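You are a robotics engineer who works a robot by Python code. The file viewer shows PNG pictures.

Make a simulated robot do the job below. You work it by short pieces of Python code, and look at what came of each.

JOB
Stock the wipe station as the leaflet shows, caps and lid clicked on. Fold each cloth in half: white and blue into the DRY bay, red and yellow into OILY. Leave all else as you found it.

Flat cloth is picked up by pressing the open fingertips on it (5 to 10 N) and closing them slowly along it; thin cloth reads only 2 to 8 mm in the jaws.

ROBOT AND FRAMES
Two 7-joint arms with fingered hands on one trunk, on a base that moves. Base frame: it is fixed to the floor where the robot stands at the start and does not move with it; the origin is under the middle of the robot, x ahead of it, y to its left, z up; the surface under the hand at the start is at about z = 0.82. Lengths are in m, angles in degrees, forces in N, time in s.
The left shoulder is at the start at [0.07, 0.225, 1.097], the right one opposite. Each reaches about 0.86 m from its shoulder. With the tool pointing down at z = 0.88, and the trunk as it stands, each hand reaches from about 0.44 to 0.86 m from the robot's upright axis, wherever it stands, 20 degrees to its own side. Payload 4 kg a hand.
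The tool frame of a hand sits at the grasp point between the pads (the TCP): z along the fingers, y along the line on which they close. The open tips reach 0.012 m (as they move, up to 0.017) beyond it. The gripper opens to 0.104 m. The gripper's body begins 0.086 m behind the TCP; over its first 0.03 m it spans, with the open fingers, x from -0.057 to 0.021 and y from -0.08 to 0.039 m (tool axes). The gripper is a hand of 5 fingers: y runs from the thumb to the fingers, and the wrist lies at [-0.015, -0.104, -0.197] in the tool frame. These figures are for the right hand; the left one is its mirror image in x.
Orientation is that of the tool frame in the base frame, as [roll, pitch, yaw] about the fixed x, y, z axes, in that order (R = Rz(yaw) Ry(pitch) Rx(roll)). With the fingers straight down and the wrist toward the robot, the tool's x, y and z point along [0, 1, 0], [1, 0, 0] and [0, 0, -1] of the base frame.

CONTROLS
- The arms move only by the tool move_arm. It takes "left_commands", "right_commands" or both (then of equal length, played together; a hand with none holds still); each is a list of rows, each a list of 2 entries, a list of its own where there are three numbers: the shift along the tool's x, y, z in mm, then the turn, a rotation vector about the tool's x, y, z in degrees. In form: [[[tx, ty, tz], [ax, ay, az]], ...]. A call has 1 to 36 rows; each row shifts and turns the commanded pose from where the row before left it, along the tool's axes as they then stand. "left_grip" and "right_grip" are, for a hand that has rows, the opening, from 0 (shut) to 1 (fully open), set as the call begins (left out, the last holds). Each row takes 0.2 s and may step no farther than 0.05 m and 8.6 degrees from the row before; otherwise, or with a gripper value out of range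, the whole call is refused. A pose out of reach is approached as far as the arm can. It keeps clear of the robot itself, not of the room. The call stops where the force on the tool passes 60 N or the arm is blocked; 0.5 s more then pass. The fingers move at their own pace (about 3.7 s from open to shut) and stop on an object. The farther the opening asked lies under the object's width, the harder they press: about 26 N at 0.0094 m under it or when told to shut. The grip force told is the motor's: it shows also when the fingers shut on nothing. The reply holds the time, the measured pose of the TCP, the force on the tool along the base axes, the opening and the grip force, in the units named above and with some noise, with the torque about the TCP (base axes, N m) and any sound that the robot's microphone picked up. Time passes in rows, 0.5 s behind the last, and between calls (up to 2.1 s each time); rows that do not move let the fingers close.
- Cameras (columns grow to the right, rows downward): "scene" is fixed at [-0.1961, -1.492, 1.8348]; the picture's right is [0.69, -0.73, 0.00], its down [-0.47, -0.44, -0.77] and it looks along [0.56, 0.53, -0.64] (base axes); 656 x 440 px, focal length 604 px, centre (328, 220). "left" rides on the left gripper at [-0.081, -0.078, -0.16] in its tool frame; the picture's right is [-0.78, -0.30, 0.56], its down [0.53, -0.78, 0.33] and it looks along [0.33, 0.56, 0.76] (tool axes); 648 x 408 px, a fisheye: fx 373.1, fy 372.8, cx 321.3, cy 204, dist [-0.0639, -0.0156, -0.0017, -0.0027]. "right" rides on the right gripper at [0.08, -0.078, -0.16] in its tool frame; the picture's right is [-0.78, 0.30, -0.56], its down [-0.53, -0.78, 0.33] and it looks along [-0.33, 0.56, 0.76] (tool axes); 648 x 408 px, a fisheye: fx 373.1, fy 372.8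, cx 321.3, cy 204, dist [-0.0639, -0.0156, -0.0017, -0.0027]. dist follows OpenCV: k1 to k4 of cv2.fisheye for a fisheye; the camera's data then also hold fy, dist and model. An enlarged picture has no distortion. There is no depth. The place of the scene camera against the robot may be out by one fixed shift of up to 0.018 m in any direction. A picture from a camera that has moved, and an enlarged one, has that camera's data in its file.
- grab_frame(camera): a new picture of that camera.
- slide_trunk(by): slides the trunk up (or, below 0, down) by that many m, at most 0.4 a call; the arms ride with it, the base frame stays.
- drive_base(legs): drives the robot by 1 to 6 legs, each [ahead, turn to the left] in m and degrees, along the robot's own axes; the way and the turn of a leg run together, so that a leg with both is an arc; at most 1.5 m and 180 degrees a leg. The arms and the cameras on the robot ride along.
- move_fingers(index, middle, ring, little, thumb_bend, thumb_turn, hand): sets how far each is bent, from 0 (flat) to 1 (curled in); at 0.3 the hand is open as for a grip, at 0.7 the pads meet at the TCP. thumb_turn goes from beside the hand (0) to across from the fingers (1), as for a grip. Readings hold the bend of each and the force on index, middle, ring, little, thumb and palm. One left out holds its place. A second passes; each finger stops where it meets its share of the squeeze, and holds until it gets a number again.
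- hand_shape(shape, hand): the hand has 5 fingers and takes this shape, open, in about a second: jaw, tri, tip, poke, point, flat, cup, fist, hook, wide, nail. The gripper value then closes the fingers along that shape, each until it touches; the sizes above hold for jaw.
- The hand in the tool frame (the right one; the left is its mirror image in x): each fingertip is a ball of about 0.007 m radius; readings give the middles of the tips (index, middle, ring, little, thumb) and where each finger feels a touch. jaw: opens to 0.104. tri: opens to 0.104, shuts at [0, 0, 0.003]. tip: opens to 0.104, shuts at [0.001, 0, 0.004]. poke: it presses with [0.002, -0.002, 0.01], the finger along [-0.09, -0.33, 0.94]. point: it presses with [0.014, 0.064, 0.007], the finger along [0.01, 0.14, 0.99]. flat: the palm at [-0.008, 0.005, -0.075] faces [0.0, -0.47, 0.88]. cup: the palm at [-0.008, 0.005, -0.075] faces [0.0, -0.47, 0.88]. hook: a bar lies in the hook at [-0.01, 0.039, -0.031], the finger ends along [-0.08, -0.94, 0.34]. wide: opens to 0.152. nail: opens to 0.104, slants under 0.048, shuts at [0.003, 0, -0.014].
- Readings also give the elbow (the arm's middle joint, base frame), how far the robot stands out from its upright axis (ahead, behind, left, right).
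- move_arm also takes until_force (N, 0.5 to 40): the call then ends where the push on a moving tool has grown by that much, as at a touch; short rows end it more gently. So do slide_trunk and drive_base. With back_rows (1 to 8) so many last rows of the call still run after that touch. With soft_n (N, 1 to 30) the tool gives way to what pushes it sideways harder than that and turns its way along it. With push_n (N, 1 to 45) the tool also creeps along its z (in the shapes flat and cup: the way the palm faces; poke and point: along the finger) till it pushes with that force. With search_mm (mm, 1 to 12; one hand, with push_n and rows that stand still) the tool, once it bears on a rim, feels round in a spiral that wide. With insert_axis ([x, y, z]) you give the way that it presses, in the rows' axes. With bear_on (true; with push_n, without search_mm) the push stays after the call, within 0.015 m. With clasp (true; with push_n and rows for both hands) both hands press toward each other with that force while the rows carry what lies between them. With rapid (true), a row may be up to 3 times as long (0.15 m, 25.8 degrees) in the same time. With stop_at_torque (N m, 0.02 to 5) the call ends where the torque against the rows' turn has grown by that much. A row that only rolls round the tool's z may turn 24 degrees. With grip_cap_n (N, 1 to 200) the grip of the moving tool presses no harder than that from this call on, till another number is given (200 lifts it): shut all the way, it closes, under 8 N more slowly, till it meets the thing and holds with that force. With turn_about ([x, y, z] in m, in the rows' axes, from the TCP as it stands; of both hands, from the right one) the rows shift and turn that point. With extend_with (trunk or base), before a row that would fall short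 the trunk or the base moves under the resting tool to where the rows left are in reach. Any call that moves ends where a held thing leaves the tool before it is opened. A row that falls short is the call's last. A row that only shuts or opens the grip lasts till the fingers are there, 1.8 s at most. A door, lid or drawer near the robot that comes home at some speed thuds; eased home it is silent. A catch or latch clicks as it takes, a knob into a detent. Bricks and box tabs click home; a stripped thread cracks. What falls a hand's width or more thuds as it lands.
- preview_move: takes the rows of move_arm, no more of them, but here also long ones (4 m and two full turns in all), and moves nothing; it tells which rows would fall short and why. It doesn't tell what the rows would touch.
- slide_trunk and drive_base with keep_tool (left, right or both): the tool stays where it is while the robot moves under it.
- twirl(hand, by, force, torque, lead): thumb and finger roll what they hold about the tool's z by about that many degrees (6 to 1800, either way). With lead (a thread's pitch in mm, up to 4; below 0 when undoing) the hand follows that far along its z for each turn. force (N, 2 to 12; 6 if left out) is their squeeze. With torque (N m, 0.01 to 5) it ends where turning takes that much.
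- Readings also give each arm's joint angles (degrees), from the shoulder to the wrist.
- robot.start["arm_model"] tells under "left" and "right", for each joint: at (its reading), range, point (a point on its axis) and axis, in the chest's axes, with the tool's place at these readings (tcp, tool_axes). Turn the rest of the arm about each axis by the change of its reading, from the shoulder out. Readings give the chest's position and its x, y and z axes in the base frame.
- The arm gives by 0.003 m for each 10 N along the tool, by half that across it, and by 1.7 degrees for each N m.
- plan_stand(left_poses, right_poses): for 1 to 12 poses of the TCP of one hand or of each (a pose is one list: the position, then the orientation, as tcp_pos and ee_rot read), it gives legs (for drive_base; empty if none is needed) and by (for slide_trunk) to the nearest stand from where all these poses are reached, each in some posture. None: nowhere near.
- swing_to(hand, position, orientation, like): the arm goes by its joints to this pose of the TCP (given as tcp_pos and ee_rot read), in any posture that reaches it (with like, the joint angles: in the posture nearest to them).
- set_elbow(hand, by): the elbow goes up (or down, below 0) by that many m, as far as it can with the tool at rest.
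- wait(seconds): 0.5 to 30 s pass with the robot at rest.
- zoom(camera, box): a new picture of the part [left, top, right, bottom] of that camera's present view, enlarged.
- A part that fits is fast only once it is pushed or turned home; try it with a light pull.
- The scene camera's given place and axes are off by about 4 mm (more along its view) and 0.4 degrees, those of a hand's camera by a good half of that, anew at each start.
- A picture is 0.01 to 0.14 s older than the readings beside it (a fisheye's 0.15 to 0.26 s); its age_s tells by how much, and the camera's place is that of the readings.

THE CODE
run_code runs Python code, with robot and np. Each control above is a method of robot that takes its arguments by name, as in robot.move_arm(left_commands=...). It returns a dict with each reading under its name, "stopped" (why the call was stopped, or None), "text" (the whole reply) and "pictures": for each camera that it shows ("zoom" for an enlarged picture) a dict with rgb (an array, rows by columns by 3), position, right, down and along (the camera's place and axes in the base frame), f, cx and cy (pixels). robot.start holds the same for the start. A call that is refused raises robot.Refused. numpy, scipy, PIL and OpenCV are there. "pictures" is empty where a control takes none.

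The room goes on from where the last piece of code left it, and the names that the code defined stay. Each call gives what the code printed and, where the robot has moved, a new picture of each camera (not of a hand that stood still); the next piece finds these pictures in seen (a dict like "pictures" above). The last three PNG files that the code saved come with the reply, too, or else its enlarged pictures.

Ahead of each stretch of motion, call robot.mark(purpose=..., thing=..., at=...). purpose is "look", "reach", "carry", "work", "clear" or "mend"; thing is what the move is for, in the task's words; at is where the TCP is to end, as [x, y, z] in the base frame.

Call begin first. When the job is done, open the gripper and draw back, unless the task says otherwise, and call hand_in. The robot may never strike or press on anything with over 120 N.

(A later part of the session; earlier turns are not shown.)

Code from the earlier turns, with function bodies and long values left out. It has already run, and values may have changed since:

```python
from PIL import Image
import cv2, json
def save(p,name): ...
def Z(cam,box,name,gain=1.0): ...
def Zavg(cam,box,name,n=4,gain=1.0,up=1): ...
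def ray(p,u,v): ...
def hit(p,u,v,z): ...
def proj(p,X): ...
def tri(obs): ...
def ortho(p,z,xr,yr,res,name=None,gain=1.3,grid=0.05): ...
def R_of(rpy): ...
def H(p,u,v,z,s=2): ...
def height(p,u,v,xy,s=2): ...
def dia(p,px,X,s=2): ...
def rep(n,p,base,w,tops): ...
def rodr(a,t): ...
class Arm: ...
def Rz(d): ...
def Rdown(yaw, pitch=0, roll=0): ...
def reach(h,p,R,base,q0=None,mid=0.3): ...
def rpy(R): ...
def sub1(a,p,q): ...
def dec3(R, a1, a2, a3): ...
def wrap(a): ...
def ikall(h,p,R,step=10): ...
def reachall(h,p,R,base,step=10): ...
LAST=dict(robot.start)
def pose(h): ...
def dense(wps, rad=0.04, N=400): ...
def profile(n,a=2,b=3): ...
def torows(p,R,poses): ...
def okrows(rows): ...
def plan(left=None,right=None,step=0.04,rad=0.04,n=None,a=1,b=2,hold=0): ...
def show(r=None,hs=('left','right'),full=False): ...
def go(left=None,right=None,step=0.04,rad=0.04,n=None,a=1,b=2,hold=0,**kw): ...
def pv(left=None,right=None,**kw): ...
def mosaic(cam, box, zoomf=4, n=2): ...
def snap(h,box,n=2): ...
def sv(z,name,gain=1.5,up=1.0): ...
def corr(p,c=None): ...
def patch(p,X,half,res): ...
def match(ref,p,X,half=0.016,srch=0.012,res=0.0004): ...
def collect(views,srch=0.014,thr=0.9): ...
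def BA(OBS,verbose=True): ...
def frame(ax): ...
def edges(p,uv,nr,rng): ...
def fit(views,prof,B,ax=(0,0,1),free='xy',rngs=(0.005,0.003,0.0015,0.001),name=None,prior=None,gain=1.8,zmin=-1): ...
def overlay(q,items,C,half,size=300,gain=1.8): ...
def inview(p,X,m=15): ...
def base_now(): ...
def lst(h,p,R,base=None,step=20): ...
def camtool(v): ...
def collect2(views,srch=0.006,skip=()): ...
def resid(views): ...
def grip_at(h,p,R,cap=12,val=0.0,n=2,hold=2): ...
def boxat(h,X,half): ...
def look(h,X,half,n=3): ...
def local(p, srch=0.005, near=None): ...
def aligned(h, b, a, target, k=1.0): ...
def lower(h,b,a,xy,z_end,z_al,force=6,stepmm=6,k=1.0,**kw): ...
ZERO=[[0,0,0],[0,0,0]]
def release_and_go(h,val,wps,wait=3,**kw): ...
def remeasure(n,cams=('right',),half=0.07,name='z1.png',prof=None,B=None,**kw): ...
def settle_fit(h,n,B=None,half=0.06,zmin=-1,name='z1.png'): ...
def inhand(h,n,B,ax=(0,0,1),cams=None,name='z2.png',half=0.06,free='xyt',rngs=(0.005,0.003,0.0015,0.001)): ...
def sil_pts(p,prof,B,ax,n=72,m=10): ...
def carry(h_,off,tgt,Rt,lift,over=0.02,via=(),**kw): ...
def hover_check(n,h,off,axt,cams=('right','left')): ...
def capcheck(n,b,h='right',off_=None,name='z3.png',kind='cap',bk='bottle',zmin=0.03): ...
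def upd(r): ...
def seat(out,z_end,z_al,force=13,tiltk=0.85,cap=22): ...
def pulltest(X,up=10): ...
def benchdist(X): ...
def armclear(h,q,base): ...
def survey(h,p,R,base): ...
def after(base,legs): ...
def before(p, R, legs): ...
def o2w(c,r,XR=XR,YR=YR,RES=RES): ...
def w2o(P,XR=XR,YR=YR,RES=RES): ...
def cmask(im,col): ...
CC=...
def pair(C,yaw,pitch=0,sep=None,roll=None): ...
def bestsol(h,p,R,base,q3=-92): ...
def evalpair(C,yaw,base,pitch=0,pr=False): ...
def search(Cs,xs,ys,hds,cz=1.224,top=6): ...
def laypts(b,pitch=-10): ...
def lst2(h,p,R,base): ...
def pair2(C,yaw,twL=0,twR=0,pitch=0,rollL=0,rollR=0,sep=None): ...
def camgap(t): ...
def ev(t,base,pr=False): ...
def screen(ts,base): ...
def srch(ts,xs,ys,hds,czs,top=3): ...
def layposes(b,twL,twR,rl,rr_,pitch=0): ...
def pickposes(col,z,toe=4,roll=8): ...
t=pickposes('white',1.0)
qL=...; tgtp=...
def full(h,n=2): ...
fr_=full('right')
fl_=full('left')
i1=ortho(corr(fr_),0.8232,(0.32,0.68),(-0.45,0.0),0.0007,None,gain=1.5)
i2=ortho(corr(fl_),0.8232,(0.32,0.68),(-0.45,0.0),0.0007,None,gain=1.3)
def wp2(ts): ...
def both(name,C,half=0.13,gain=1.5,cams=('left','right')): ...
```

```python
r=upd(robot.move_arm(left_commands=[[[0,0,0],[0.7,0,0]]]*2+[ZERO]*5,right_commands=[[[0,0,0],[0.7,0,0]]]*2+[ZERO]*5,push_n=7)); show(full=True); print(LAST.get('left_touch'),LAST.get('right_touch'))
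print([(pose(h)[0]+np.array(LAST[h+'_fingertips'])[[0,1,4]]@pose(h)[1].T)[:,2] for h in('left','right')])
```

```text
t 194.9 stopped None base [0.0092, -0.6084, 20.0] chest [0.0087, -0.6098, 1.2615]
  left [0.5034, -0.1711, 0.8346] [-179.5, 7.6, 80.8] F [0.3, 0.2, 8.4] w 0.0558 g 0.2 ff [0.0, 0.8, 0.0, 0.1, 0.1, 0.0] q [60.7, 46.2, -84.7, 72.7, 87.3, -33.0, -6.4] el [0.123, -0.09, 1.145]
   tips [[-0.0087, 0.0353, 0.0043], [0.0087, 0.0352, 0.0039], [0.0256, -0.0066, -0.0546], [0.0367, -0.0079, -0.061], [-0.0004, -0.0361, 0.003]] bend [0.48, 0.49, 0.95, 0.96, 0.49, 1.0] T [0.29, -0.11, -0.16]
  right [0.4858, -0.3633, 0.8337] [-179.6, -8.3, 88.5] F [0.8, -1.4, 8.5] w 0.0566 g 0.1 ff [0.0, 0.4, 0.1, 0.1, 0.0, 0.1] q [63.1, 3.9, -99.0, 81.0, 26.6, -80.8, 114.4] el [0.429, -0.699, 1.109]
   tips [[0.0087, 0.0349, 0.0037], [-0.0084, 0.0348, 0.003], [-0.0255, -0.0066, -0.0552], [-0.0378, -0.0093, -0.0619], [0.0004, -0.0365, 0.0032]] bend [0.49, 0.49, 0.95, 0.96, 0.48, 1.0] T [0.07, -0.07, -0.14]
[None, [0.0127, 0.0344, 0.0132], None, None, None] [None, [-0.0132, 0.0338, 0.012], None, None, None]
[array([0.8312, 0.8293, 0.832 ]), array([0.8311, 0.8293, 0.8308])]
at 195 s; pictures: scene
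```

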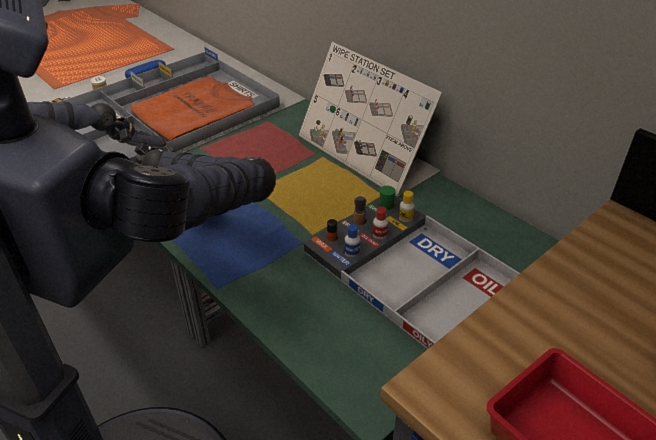

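```python
robot.mark(purpose='work',thing='white cloth',at=list(pose('left')[0]))
rows=[[[0,0,0],[-1.1,0,0]]]*3+[ZERO]*2
r=upd(robot.move_arm(left_commands=rows,right_commands=rows,push_n=7)); show(full=True); print(LAST.get('left_touch'),LAST.get('right_touch'))
print([(pose(h)[0]+np.array(LAST[h+'_fingertips'])[[0,1,4]]@pose(h)[1].T)[:,2] for h in('left','right')])
```

```text
t 196.4 stopped None base [0.0092, -0.6084, 20.0] chest [0.0092, -0.6095, 1.2614]
  left [0.5023, -0.1713, 0.8334] [178.4, 7.9, 80.6] F [0.8, 1.2, 5.9] w 0.0562 g 0.1 ff [0.0, 0.0, 0.0, 0.1, 0.0, 0.0] q [59.4, 47.3, -84.0, 73.9, 87.4, -30.4, -7.1] el [0.115, -0.088, 1.142]
   tips [[-0.0087, 0.0353, 0.0043], [0.0086, 0.0358, 0.0043], [0.0256, -0.0066, -0.0546], [0.0367, -0.0079, -0.061], [-0.0004, -0.0361, 0.003]] bend [0.48, 0.48, 0.95, 0.96, 0.48, 1.0] T [0.1, 0.27, -0.22]
  right [0.4846, -0.3632, 0.8335] [178.4, -8.2, 88.7] F [0.1, -1.5, 7.6] w 0.0562 g 0.1 ff [0.0, 0.0, 0.0, 0.1, 0.1, 0.0] q [62.9, 3.4, -100.0, 81.5, 24.5, -82.1, 115.8] el [0.428, -0.697, 1.108]
   tips [[0.0087, 0.0349, 0.0037], [-0.0081, 0.0352, 0.0039], [-0.0255, -0.0066, -0.0552], [-0.0378, -0.0093, -0.0619], [0.0004, -0.0365, 0.0032]] bend [0.49, 0.48, 0.95, 0.96, 0.48, 1.0] T [0.09, 0.35, -0.06]
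None None
[array([0.8313, 0.829 , 0.8295]), array([0.832 , 0.8295, 0.8294])]
at 196 s; pictures: scene
```

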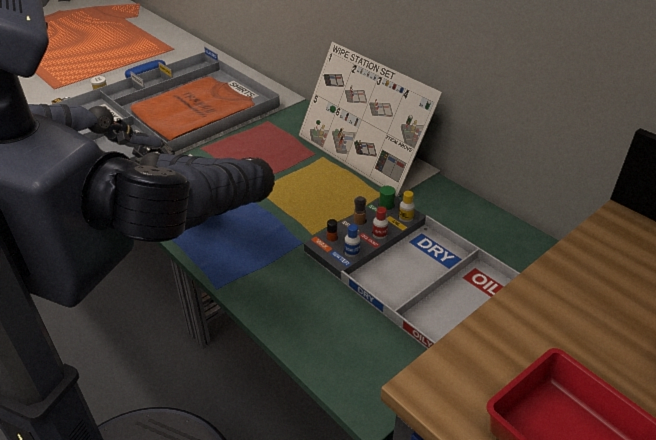

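```python
r=upd(robot.move_arm(left_commands=[ZERO]*11,right_commands=[ZERO]*11,push_n=7,left_grip=0.0,right_grip=0.0,grip_cap_n=26)); show(full=True); print(LAST.get('left_touch'),LAST.get('right_touch'))
```

```text
t 202.2 stopped None base [0.0092, -0.6084, 20.0] chest [0.0094, -0.6098, 1.2614]
  left [0.5029, -0.1718, 0.8327] [178.1, 7.9, 80.5] F [0.7, 0.2, 6.3] w 0.0 g 25.8 ff [0.0, 0.0, 0.1, 0.0, 0.1, 0.0] q [59.1, 47.3, -83.8, 73.9, 87.5, -30.1, -7.4] el [0.115, -0.088, 1.141]
   tips [[-0.0073, -0.0053, 0.001], [0.0093, -0.0031, 0.0015], [0.0246, -0.0043, -0.0642], [0.0371, -0.0066, -0.0708], [-0.0011, -0.0133, 0.0002]] bend [0.73, 0.73, 1.0, 1.0, 0.62, 1.0] T [0.0, 0.2, -0.18]
  right [0.4854, -0.363, 0.8302] [178.0, -8.1, 88.7] F [0.6, -2.0, 7.4] w 0.0 g 26.2 ff [0.0, 0.0, 0.0, 0.0, 0.0, 0.0] q [62.5, 3.1, -100.1, 80.8, 23.9, -82.0, 115.8] el [0.426, -0.696, 1.106]
   tips [[0.0096, -0.0029, 0.0016], [-0.0102, -0.0084, -0.0009], [-0.0253, -0.004, -0.0659], [-0.0374, -0.006, -0.0711], [-0.0005, -0.0057, 0.0001]] bend [0.72, 0.75, 1.0, 1.0, 0.65, 1.0] T [0.12, 0.16, 0.01]
None None
at 202 s; pictures: scene, right, left
```

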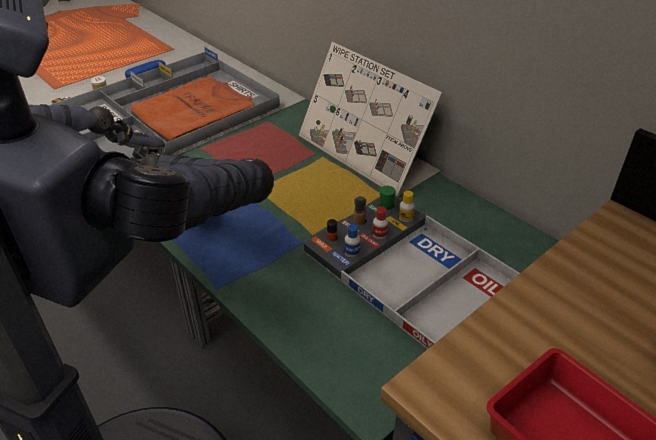

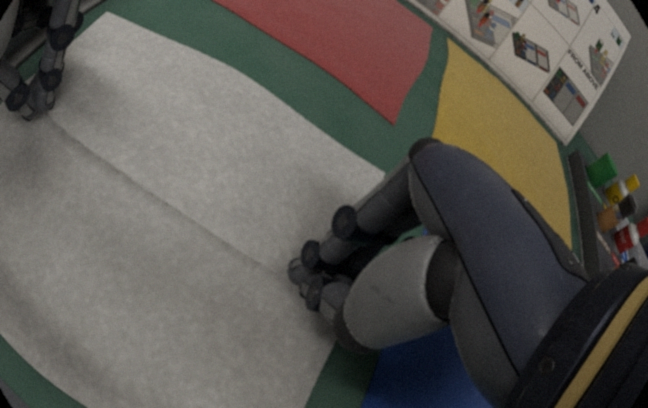

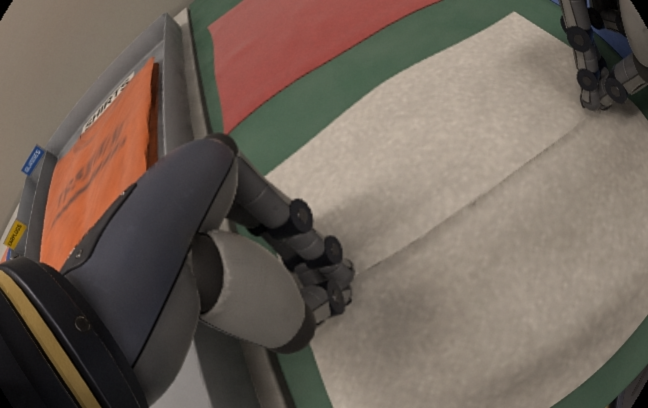

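```python
pl=pose('left')[0]; pr_=pose('right')[0]
ims=[]
for c,X in(('left',pl),('right',pr_),('right',pl),('left',pr_)):
    v=look(c,X,0.045,2); ims.append(cv2.resize(np.clip(v['rgb']*1.7,0,255).astype(np.uint8),(560,560)))
Image.fromarray(np.vstack([np.hstack(ims[:2]),np.hstack(ims[2:])])).save('z1.png')
vl=snap('left',[300,0,648,408],2); vr=snap('right',[0,0,350,408],2)
i1=ortho(corr(vr),0.821,(0.32,0.68),(-0.45,-0.08),0.0007,None,gain=1.5); i2=ortho(corr(vl),0.821,(0.32,0.68),(-0.45,-0.08),0.0007,None,gain=1.3)
Image.fromarray(np.hstack([i1,i2])).save('z2.png')
```

```text
at 202 s; pictures: z1.png, z2.png
```

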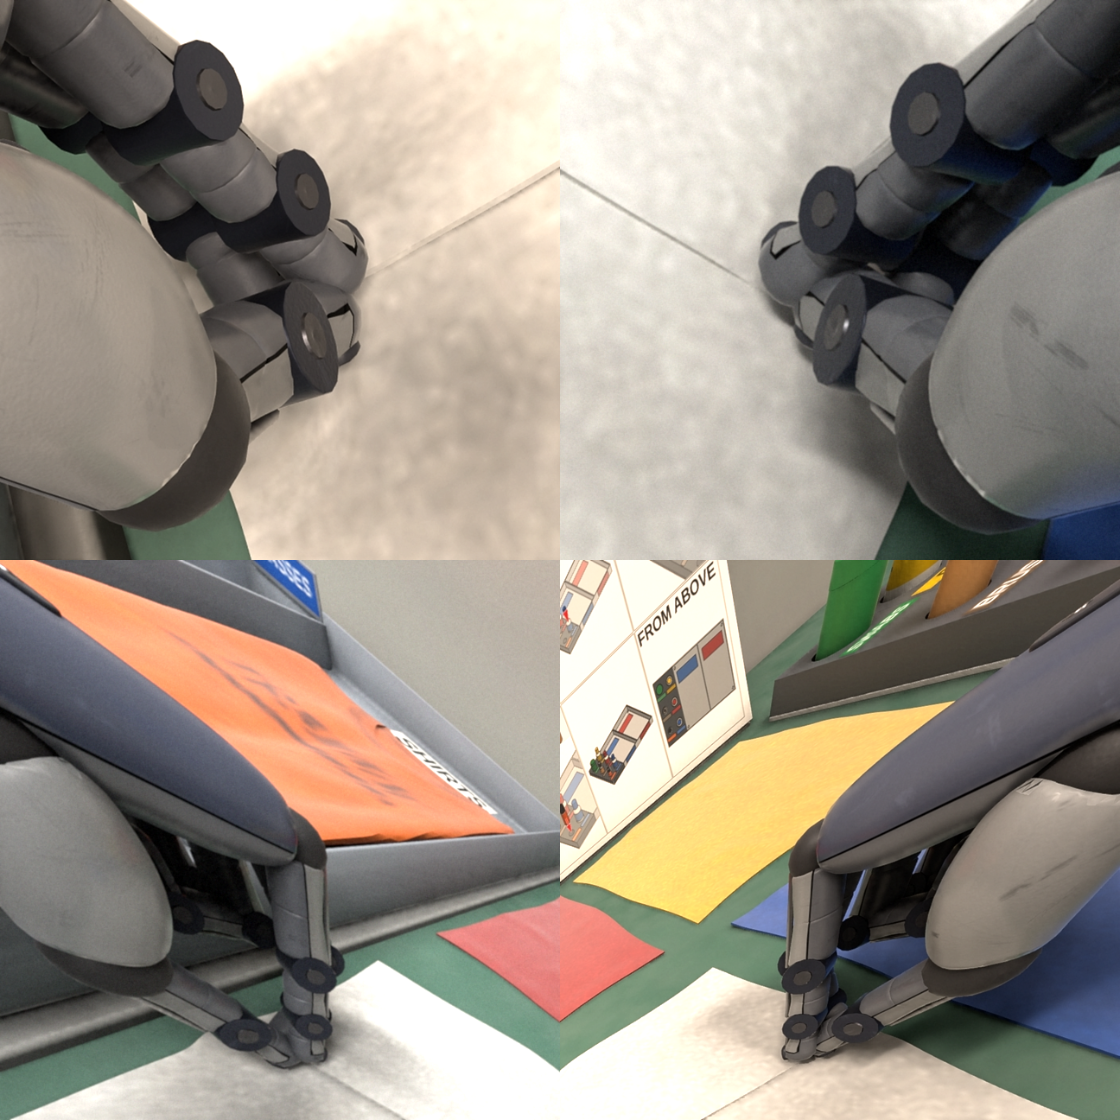

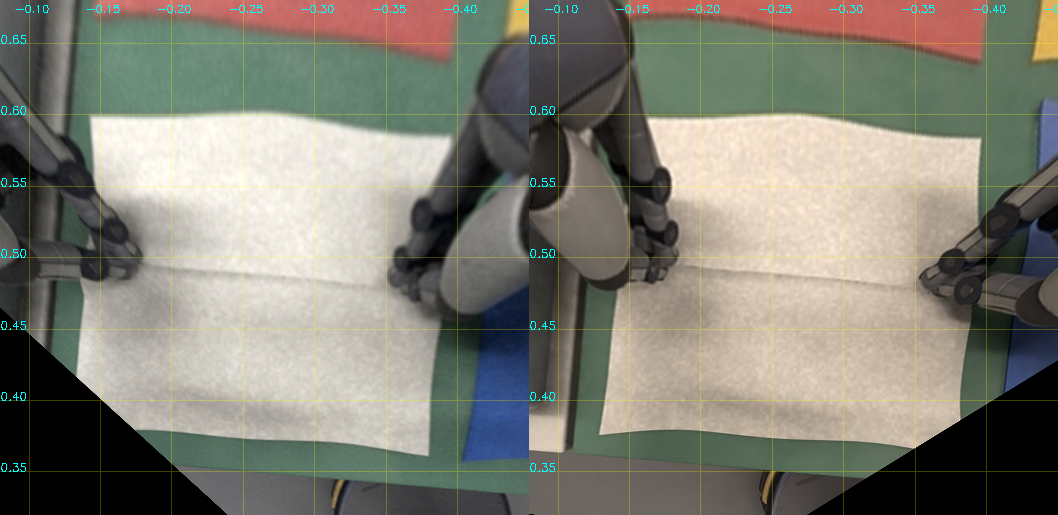

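```python
def rel2(d,n=None,**kw):
    return go(left=[(pose('left')[0]+d,pose('left')[1])],right=[(pose('right')[0]+d,pose('right')[1])],n=n,**kw)
r=rel2(np.array([0,0,0.035]),step=0.008,hold=1); show(full=True)
```

```text
t 203.4 stopped stopped in row 4 (right hand): the held thing left the tool; the commanded pose is now the measured one base [0.0092, -0.6084, 20.0] chest [0.0102, -0.6087, 1.2615]
  left [0.502, -0.1714, 0.8548] [178.3, 8.0, 80.6] F [-0.4, 0.7, 1.4] w 0.0 g 11.9 ff [0.1, 0.0, 0.1, 0.0, 0.0, 0.1] q [61.0, 49.2, -83.4, 77.3, 85.8, -32.4, -4.3] el [0.11, -0.082, 1.152]
   tips [[-0.0075, -0.0041, 0.0024], [0.0095, -0.0032, 0.0023], [0.0252, -0.0034, -0.0666], [0.0371, -0.0048, -0.071], [-0.0011, -0.0133, 0.0002]] bend [0.72, 0.72, 1.0, 1.0, 0.63, 1.0] T [0.06, 0.03, -0.25]
  right [0.4849, -0.3621, 0.8523] [178.1, -8.0, 88.8] F [0.9, -0.7, 0.2] w 0.0 g 23.9 ff [0.0, 0.0, 0.0, 0.1, 0.0, 0.0] q [64.0, 3.8, -98.3, 83.9, 25.2, -84.7, 114.8] el [0.431, -0.698, 1.114]
   tips [[0.0073, -0.0002, 0.0027], [-0.0104, -0.0069, -0.0009], [-0.0253, -0.004, -0.0659], [-0.0374, -0.006, -0.0711], [0.001, -0.0055, -0.0009]] bend [0.71, 0.74, 1.0, 1.0, 0.66, 1.0] T [0.01, 0.12, 0.06]
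at 204 s; pictures: scene, right, left
```

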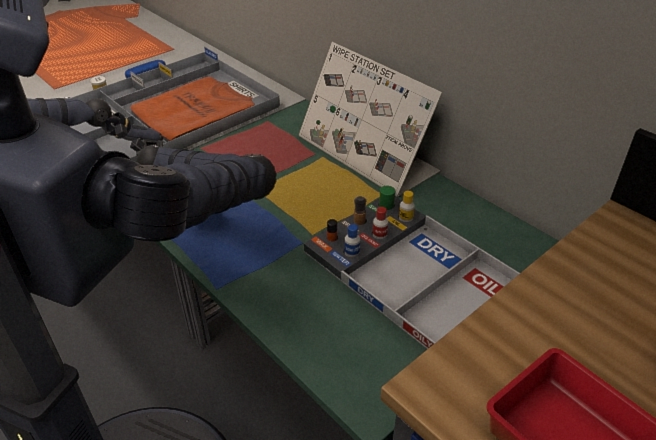

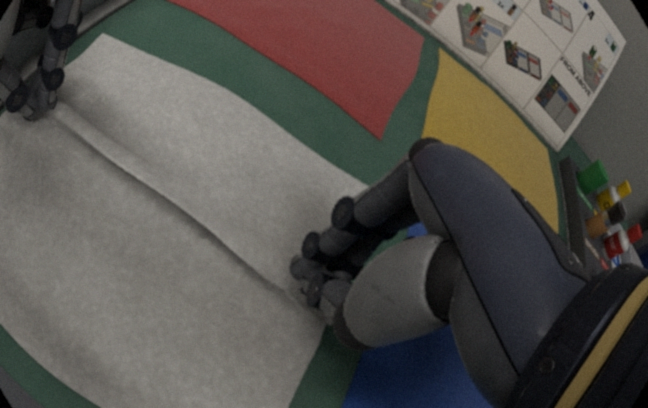

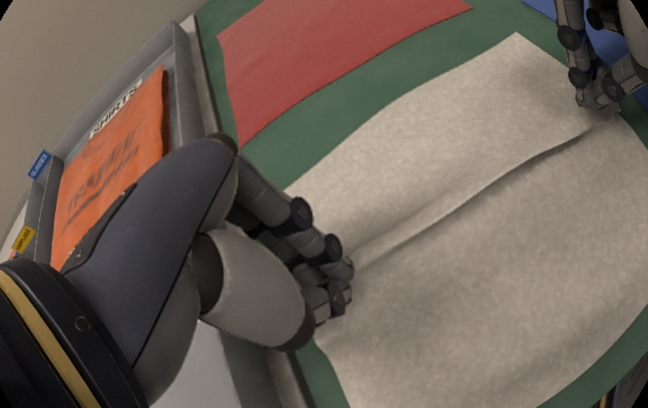

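```python
def pinchviews(name='z1.png',half=0.05):
    pl=pose('left')[0]; pr_=pose('right')[0]; ims=[]
    for c,X in(('left',pl),('right',pr_),('right',pl),('left',pr_)):
        v=look(c,X-[0,0,0.01],half if len(ims)<2 else half*0.55,2); ims.append(cv2.resize(np.clip(v['rgb']*1.45,0,255).astype(np.uint8),(560,560)))
    Image.fromarray(np.vstack([np.hstack(ims[:2]),np.hstack(ims[2:])])).save(name)
pinchviews()
vl=snap('left',[300,0,648,408],2); vr=snap('right',[0,0,350,408],2)
i1=ortho(corr(vr),0.821,(0.32,0.68),(-0.45,-0.08),0.0007,None,gain=1.5); i2=ortho(corr(vl),0.821,(0.32,0.68),(-0.45,-0.08),0.0007,None,gain=1.3)
Image.fromarray(np.hstack([i1,i2])).save('z2.png')
```

```text
at 204 s; pictures: z1.png, z2.png
```

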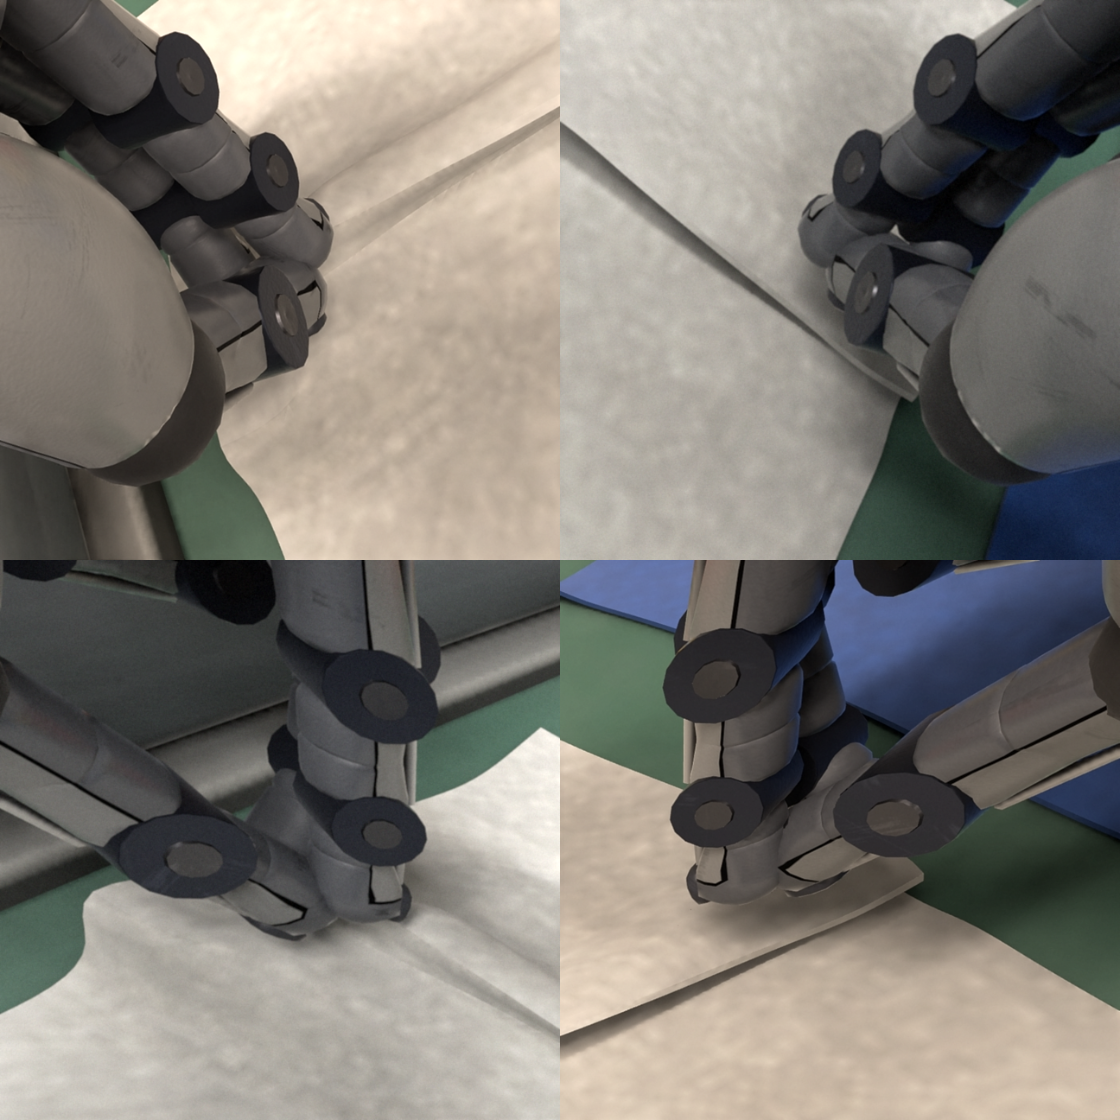

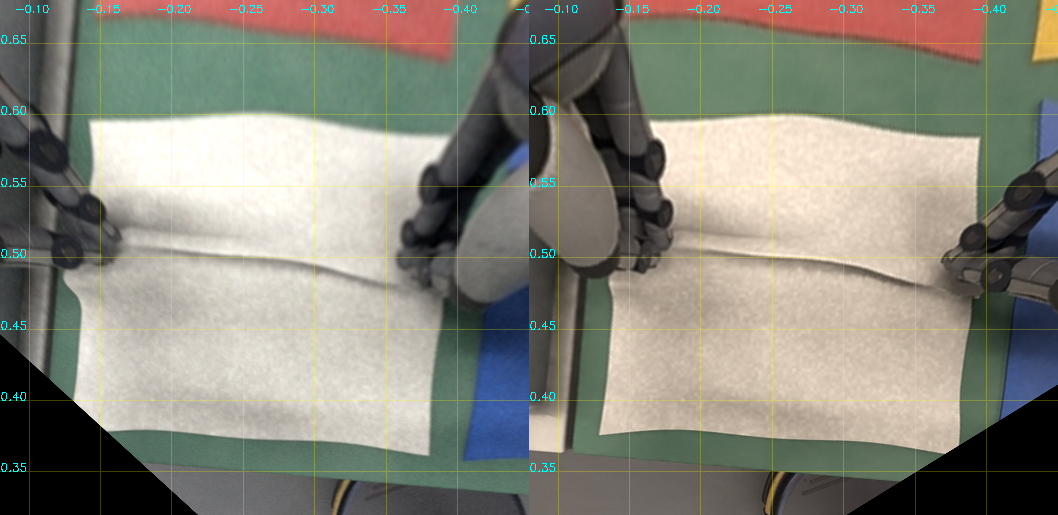

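```python
robot.mark(purpose='mend',thing='white cloth',at=list(pose('left')[0]+[0.03,0,-0.02]))
def pk(col,z,dy=0.0,pitch=1.0,toe=3,roll=8,dx=0.0,sep=None):
    c,yaw=CC[col]; c=np.r_[c,z]+Rz(yaw)@[dy,dx,0]; return pair2(c,yaw,-toe,toe,pitch,roll,roll,sep)
c=plan(**wp2([pk('white',0.846,0.004),pk('white',0.836,0.004)]),step=0.006)
c={k:[ZERO]*7+v for k,v in c.items()}
r=upd(robot.move_arm(**c,left_grip=0.54,right_grip=0.54)); show()
r=upd(robot.move_arm(left_commands=[ZERO]*6,right_commands=[ZERO]*6,push_n=5)); show(full=True)
rows=[[[0,4,0],[0,0,0]]]*8
r=upd(robot.move_arm(left_commands=rows,right_commands=rows,push_n=5)); show(full=True)
def topview(name,XRr,YRr,z=0.821):
    vl=snap('left',[280,0,648,408],2); vr=snap('right',[0,0,370,408],2)
    i1=ortho(corr(vr),z,XRr,YRr,0.0007,None,gain=1.5); i2=ortho(corr(vl),z,XRr,YRr,0.0007,None,gain=1.3)
    Image.fromarray(np.hstack([i1,i2])).save(name)
topview('z2.png',(0.32,0.68),(-0.45,-0.08))
```

```text
t 207.5 stopped None base [0.0092, -0.6084, 20.0] chest [0.0102, -0.6087, 1.2615]
  left [0.5068, -0.1706, 0.8363] [178.9, 8.0, 81.4] F [0.4, -0.5, 1.6] w 0.0573 g 0.0 ff [0.0, 0.1, 0.1, 0.0, 0.0, 0.1] q [59.6, 46.8, -83.3, 73.7, 86.1, -31.5, -5.3] el [0.118, -0.089, 1.142]
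  right [0.4894, -0.3649, 0.8354] [178.9, -8.0, 87.6] F [0.4, -0.2, 1.1] w 0.0558 g 0.1 ff [0.1, 0.0, 0.0, 0.1, 0.1, 0.1] q [62.4, 3.7, -98.4, 81.3, 24.6, -82.8, 114.9] el [0.427, -0.699, 1.106]
t 208.9 stopped None base [0.0092, -0.6084, 20.0] chest [0.0095, -0.6093, 1.2615]
  left [0.5072, -0.1716, 0.833] [178.8, 7.9, 81.3] F [-1.3, 0.3, 5.2] w 0.0562 g 0.3 ff [0.0, 0.1, 0.1, 0.0, 0.0, 0.0] q [59.3, 46.4, -83.2, 73.0, 86.1, -31.2, -5.7] el [0.119, -0.091, 1.14]
   tips [[-0.0085, 0.0353, 0.0042], [0.0078, 0.035, 0.0042], [0.0255, -0.0065, -0.056], [0.0359, -0.0075, -0.063], [-0.0002, -0.0359, 0.0028]] bend [0.48, 0.48, 0.95, 0.96, 0.5, 1.0] T [0.12, -0.04, -0.03]
  right [0.4892, -0.3645, 0.833] [178.6, -8.1, 87.6] F [0.3, -1.0, 5.7] w 0.0562 g 0.0 ff [0.0, 0.0, 0.1, 0.1, 0.1, 0.0] q [62.0, 3.5, -98.5, 80.7, 24.1, -82.6, 115.0] el [0.426, -0.698, 1.104]
   tips [[0.0099, 0.0351, 0.0044], [-0.0095, 0.0354, 0.0045], [-0.0248, -0.0072, -0.0559], [-0.036, -0.0085, -0.0613], [-0.0003, -0.0372, 0.0025]] bend [0.48, 0.49, 0.95, 0.96, 0.49, 1.0] T [-0.09, -0.07, -0.11]
t 211.0 stopped None base [0.0092, -0.6084, 20.0] chest [0.0088, -0.6092, 1.2614]
  left [0.5373, -0.1763, 0.8333] [179.1, 7.9, 81.4] F [-2.6, -1.4, 3.5] w 0.0472 g 0.4 ff [0.1, 0.0, 0.0, 0.0, 0.0, 0.0] q [60.3, 40.7, -81.9, 65.5, 88.2, -33.3, -9.1] el [0.147, -0.107, 1.134]
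   tips [[-0.0072, 0.0306, 0.0045], [0.0091, 0.0266, 0.0044], [0.0255, -0.0069, -0.058], [0.0373, -0.0082, -0.0629], [0.0, -0.0336, 0.003]] bend [0.52, 0.55, 0.97, 0.98, 0.51, 1.0] T [0.24, -0.02, 0.1]
  right [0.5191, -0.365, 0.8332] [178.7, -8.1, 87.7] F [-2.4, -0.8, 4.9] w 0.0562 g 0.0 ff [0.0, 0.0, 0.1, 0.0, 0.0, 0.0] q [62.7, 4.1, -97.1, 76.6, 25.0, -78.7, 111.5] el [0.429, -0.701, 1.108]
   tips [[0.0099, 0.0351, 0.0044], [-0.0095, 0.0354, 0.0045], [-0.0248, -0.0072, -0.0559], [-0.036, -0.0085, -0.0613], [-0.0003, -0.0372, 0.0025]] bend [0.48, 0.48, 0.95, 0.96, 0.49, 1.0] T [-0.15, 0.08, -0.07]
at 211 s; pictures: scene, right, left, z2.png
```

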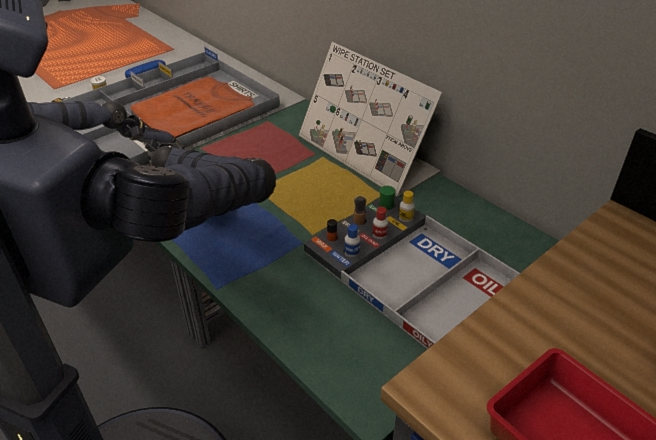

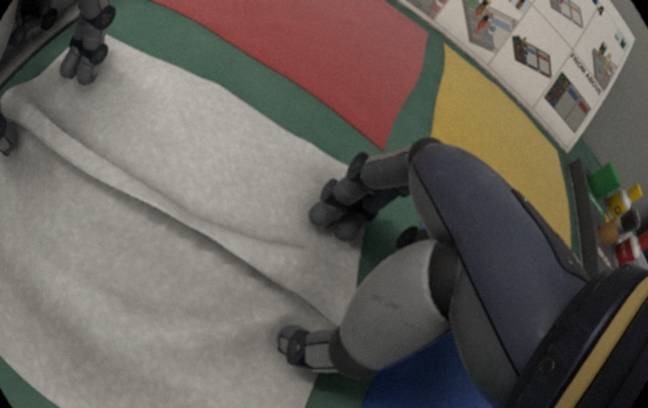

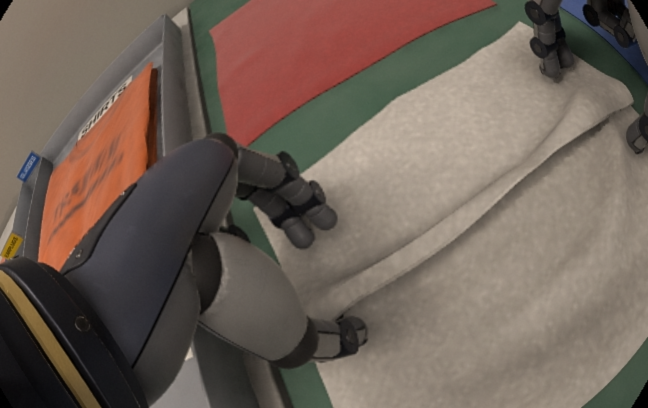

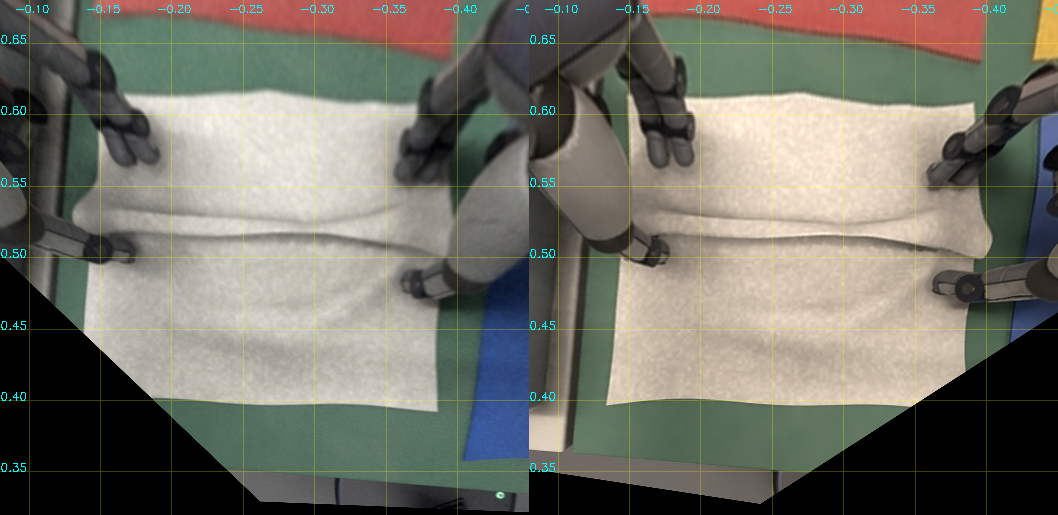

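```python
pinchviews(half=0.075)
```

```text
at 211 s; pictures: z1.png
```

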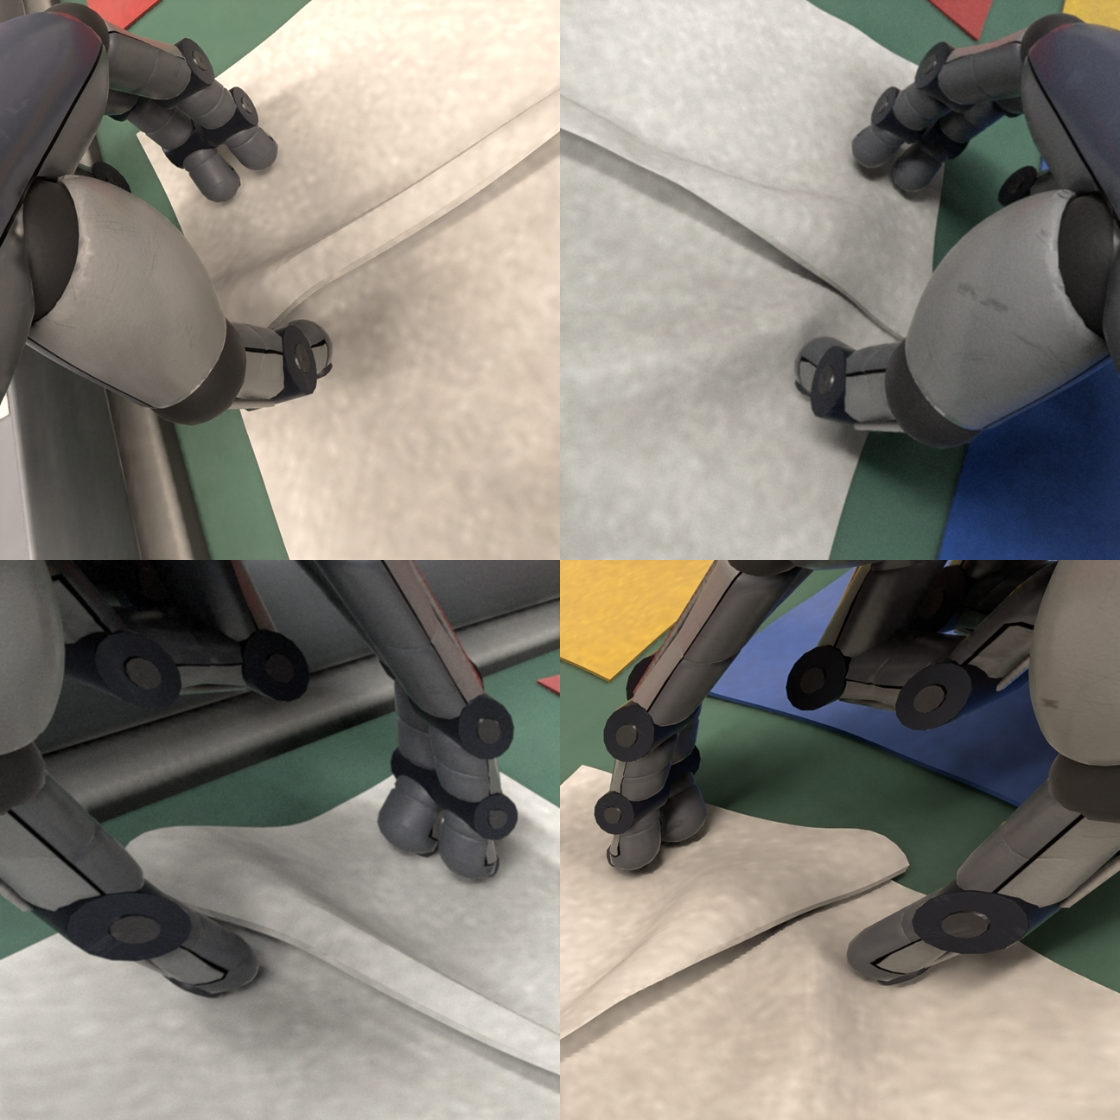

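```python
r=upd(robot.move_arm(left_commands=[ZERO]*9,right_commands=[ZERO]*9,push_n=7,left_grip=0.96,right_grip=0.96)); show(full=True)
topview('z2.png',(0.32,0.68),(-0.45,-0.08))
```

```text
t 213.9 stopped None base [0.0092, -0.6084, 20.0] chest [0.0094, -0.6097, 1.2615]
  left [0.5404, -0.1771, 0.8317] [178.5, 7.8, 81.4] F [-0.9, -0.7, 7.3] w 0.0967 g 2.8 ff [0.1, 3.2, 0.1, 0.0, 0.0, 0.1] q [59.9, 40.3, -81.5, 65.0, 88.4, -32.7, -9.6] el [0.148, -0.109, 1.132]
   tips [[-0.009, 0.0531, 0.0053], [0.0081, 0.0576, 0.0042], [0.0248, -0.0073, -0.0565], [0.0355, -0.0082, -0.0629], [0.0012, -0.0565, 0.002]] bend [0.34, 0.31, 0.96, 0.97, 0.2, 0.97] T [0.22, -0.26, 0.15]
  right [0.5238, -0.3656, 0.8316] [178.0, -8.1, 87.6] F [2.6, -0.8, 6.3] w 0.0971 g 0.0 ff [0.0, 0.0, 0.0, 0.0, 0.0, 0.0] q [62.6, 4.0, -97.2, 75.8, 24.3, -78.4, 111.6] el [0.428, -0.7, 1.107]
   tips [[0.0093, 0.0569, 0.0031], [-0.0091, 0.0575, 0.0042], [-0.0248, -0.0072, -0.0559], [-0.036, -0.0085, -0.0613], [-0.001, -0.0599, 0.0]] bend [0.32, 0.31, 0.95, 0.96, 0.0, 0.97] T [0.05, -0.4, 0.09]
at 214 s; pictures: scene, right, left, z2.png
```

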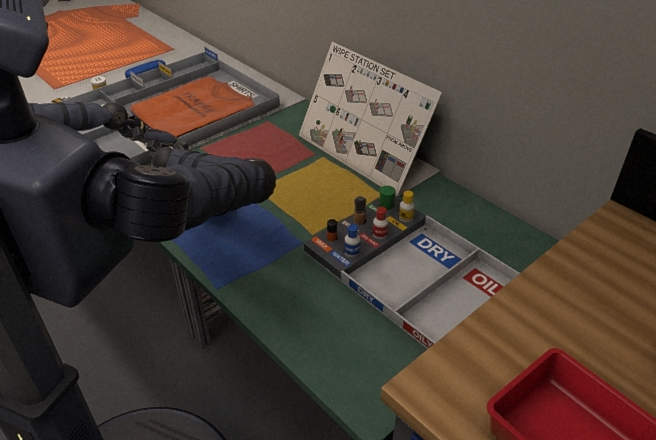

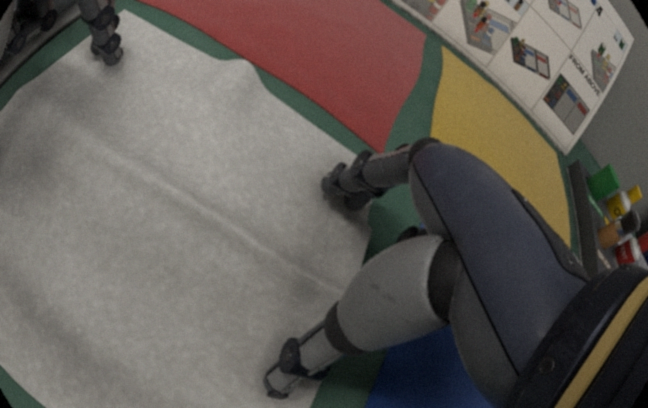

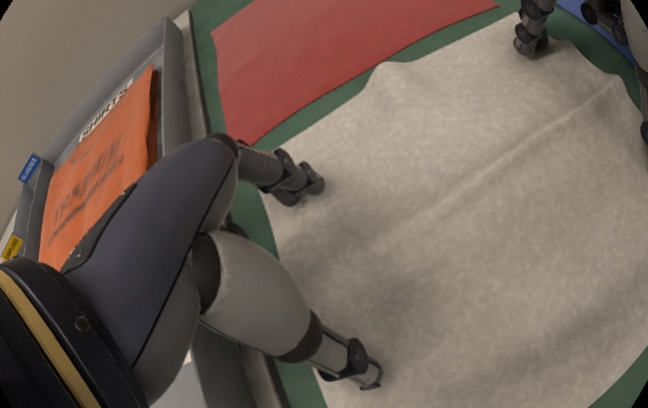

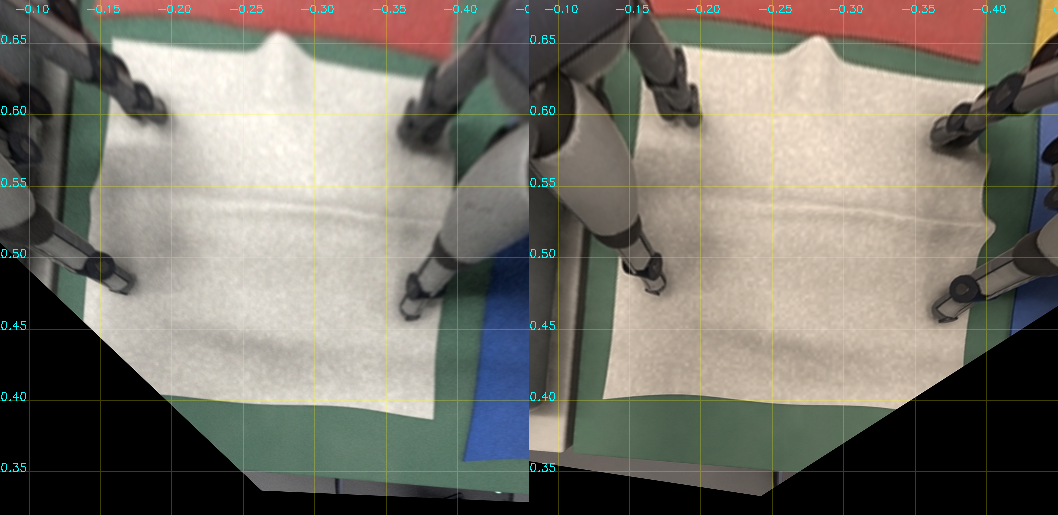

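```python
CC['white']=(np.array([0.517,-0.269]),-5.0)
up={h:(pose(h)[0]+[0,0,0.012],pose(h)[1]) for h in('left','right')}
r=go(**wp2([up]),n=2,a=0,b=0)
r=go(**wp2([pk('white',0.846,-0.003,pitch=2.0),pk('white',0.836,-0.003,pitch=2.0)]),n=8,left_grip=0.54,right_grip=0.54); show()
robot.mark(purpose='work',thing='white cloth',at=list(pose('left')[0]))
r=upd(robot.move_arm(left_commands=[ZERO]*7,right_commands=[ZERO]*7,push_n=8)); show(full=True)
r=upd(robot.move_arm(left_commands=[ZERO]*5,right_commands=[ZERO]*5,push_n=8,left_grip=0.25,right_grip=0.25)); show(full=True)
pinchviews(half=0.06); topview('z2.png',(0.34,0.68),(-0.45,-0.08))
```

```text
t 217.1 stopped None base [0.0092, -0.6084, 20.0] chest [0.0102, -0.6087, 1.2614]
  left [0.523, -0.1712, 0.8357] [178.2, 7.9, 81.8] F [-1.1, -0.8, 1.8] w 0.0554 g 0.0 ff [0.0, 0.1, 0.0, 0.0, 0.1, 0.0] q [59.2, 44.2, -81.5, 70.2, 86.2, -31.9, -6.7] el [0.129, -0.097, 1.136]
  right [0.5055, -0.3658, 0.8361] [178.1, -8.0, 88.2] F [0.7, -0.1, -0.2] w 0.0554 g 0.1 ff [0.0, 0.0, 0.0, 0.0, 0.0, 0.1] q [62.0, 4.4, -97.0, 79.7, 23.4, -81.3, 112.5] el [0.428, -0.703, 1.104]
t 219.0 stopped None base [0.0092, -0.6084, 20.0] chest [0.0088, -0.6099, 1.2615]
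  left [0.5232, -0.1722, 0.8338] [178.4, 7.8, 81.8] F [-1.1, 0.2, 8.9] w 0.0569 g 0.0 ff [0.0, 0.1, 0.0, 0.0, 0.0, 0.0] q [59.0, 43.7, -81.4, 69.4, 86.2, -32.1, -7.0] el [0.1311, -0.099, 1.134]
   tips [[-0.0093, 0.035, 0.0035], [0.0095, 0.0345, 0.0039], [0.0248, -0.0073, -0.0565], [0.0361, -0.0078, -0.0612], [-0.0001, -0.0366, 0.0035]] bend [0.49, 0.48, 0.95, 0.97, 0.46, 1.0] T [0.34, 0.41, -0.07]
  right [0.5056, -0.3649, 0.8338] [178.4, -8.2, 88.2] F [1.8, -1.4, 8.8] w 0.0573 g 0.2 ff [0.1, 0.0, 0.0, 0.0, 0.0, 0.0] q [61.7, 4.2, -96.8, 78.8, 23.4, -80.5, 112.2] el [0.426, -0.702, 1.103]
   tips [[0.0087, 0.0352, 0.0043], [-0.009, 0.0346, 0.0041], [-0.025, -0.0067, -0.0551], [-0.037, -0.0086, -0.0617], [-0.0001, -0.0355, 0.0035]] bend [0.48, 0.49, 0.95, 0.96, 0.46, 1.0] T [0.08, 0.51, 0.07]
t 220.6 stopped stopped in row 3 (left hand): the held thing left the tool; the commanded pose is now the measured one base [0.0092, -0.6083, 20.0] chest [0.0101, -0.6093, 1.2615]
  left [0.5254, -0.1724, 0.8339] [178.0, 7.8, 81.8] F [0.4, -0.3, 5.6] w 0.0246 g 0.1 ff [0.1, 0.2, 0.0, 0.0, 0.0, 0.0] q [58.9, 43.7, -81.2, 69.5, 86.2, -31.7, -7.0] el [0.1311, -0.099, 1.134]
   tips [[-0.0082, 0.0211, 0.0035], [0.0083, 0.0224, 0.0046], [0.0252, -0.008, -0.0552], [0.0373, -0.009, -0.0622], [-0.0005, -0.0235, 0.0027]] bend [0.59, 0.58, 0.95, 0.96, 0.6, 1.0] T [0.01, 0.01, -0.13]
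  right [0.5067, -0.3647, 0.8319] [178.0, -7.9, 88.3] F [3.5, 0.2, 3.1] w 0.0121 g 14.3 ff [0.0, 0.1, 0.0, 0.0, 0.0, 0.0] q [61.5, 3.9, -97.0, 78.5, 22.9, -80.7, 112.2] el [0.426, -0.701, 1.102]
   tips [[0.0072, 0.0071, 0.0021], [-0.0089, 0.0065, 0.001], [-0.0245, -0.0083, -0.0632], [-0.0363, -0.0079, -0.0683], [0.0024, -0.0064, -0.0009]] bend [0.71, 0.71, 1.0, 1.0, 0.64, 1.0] T [-0.19, 0.39, -0.16]
at 221 s; pictures: scene, right, left, z1.png, z2.png
```

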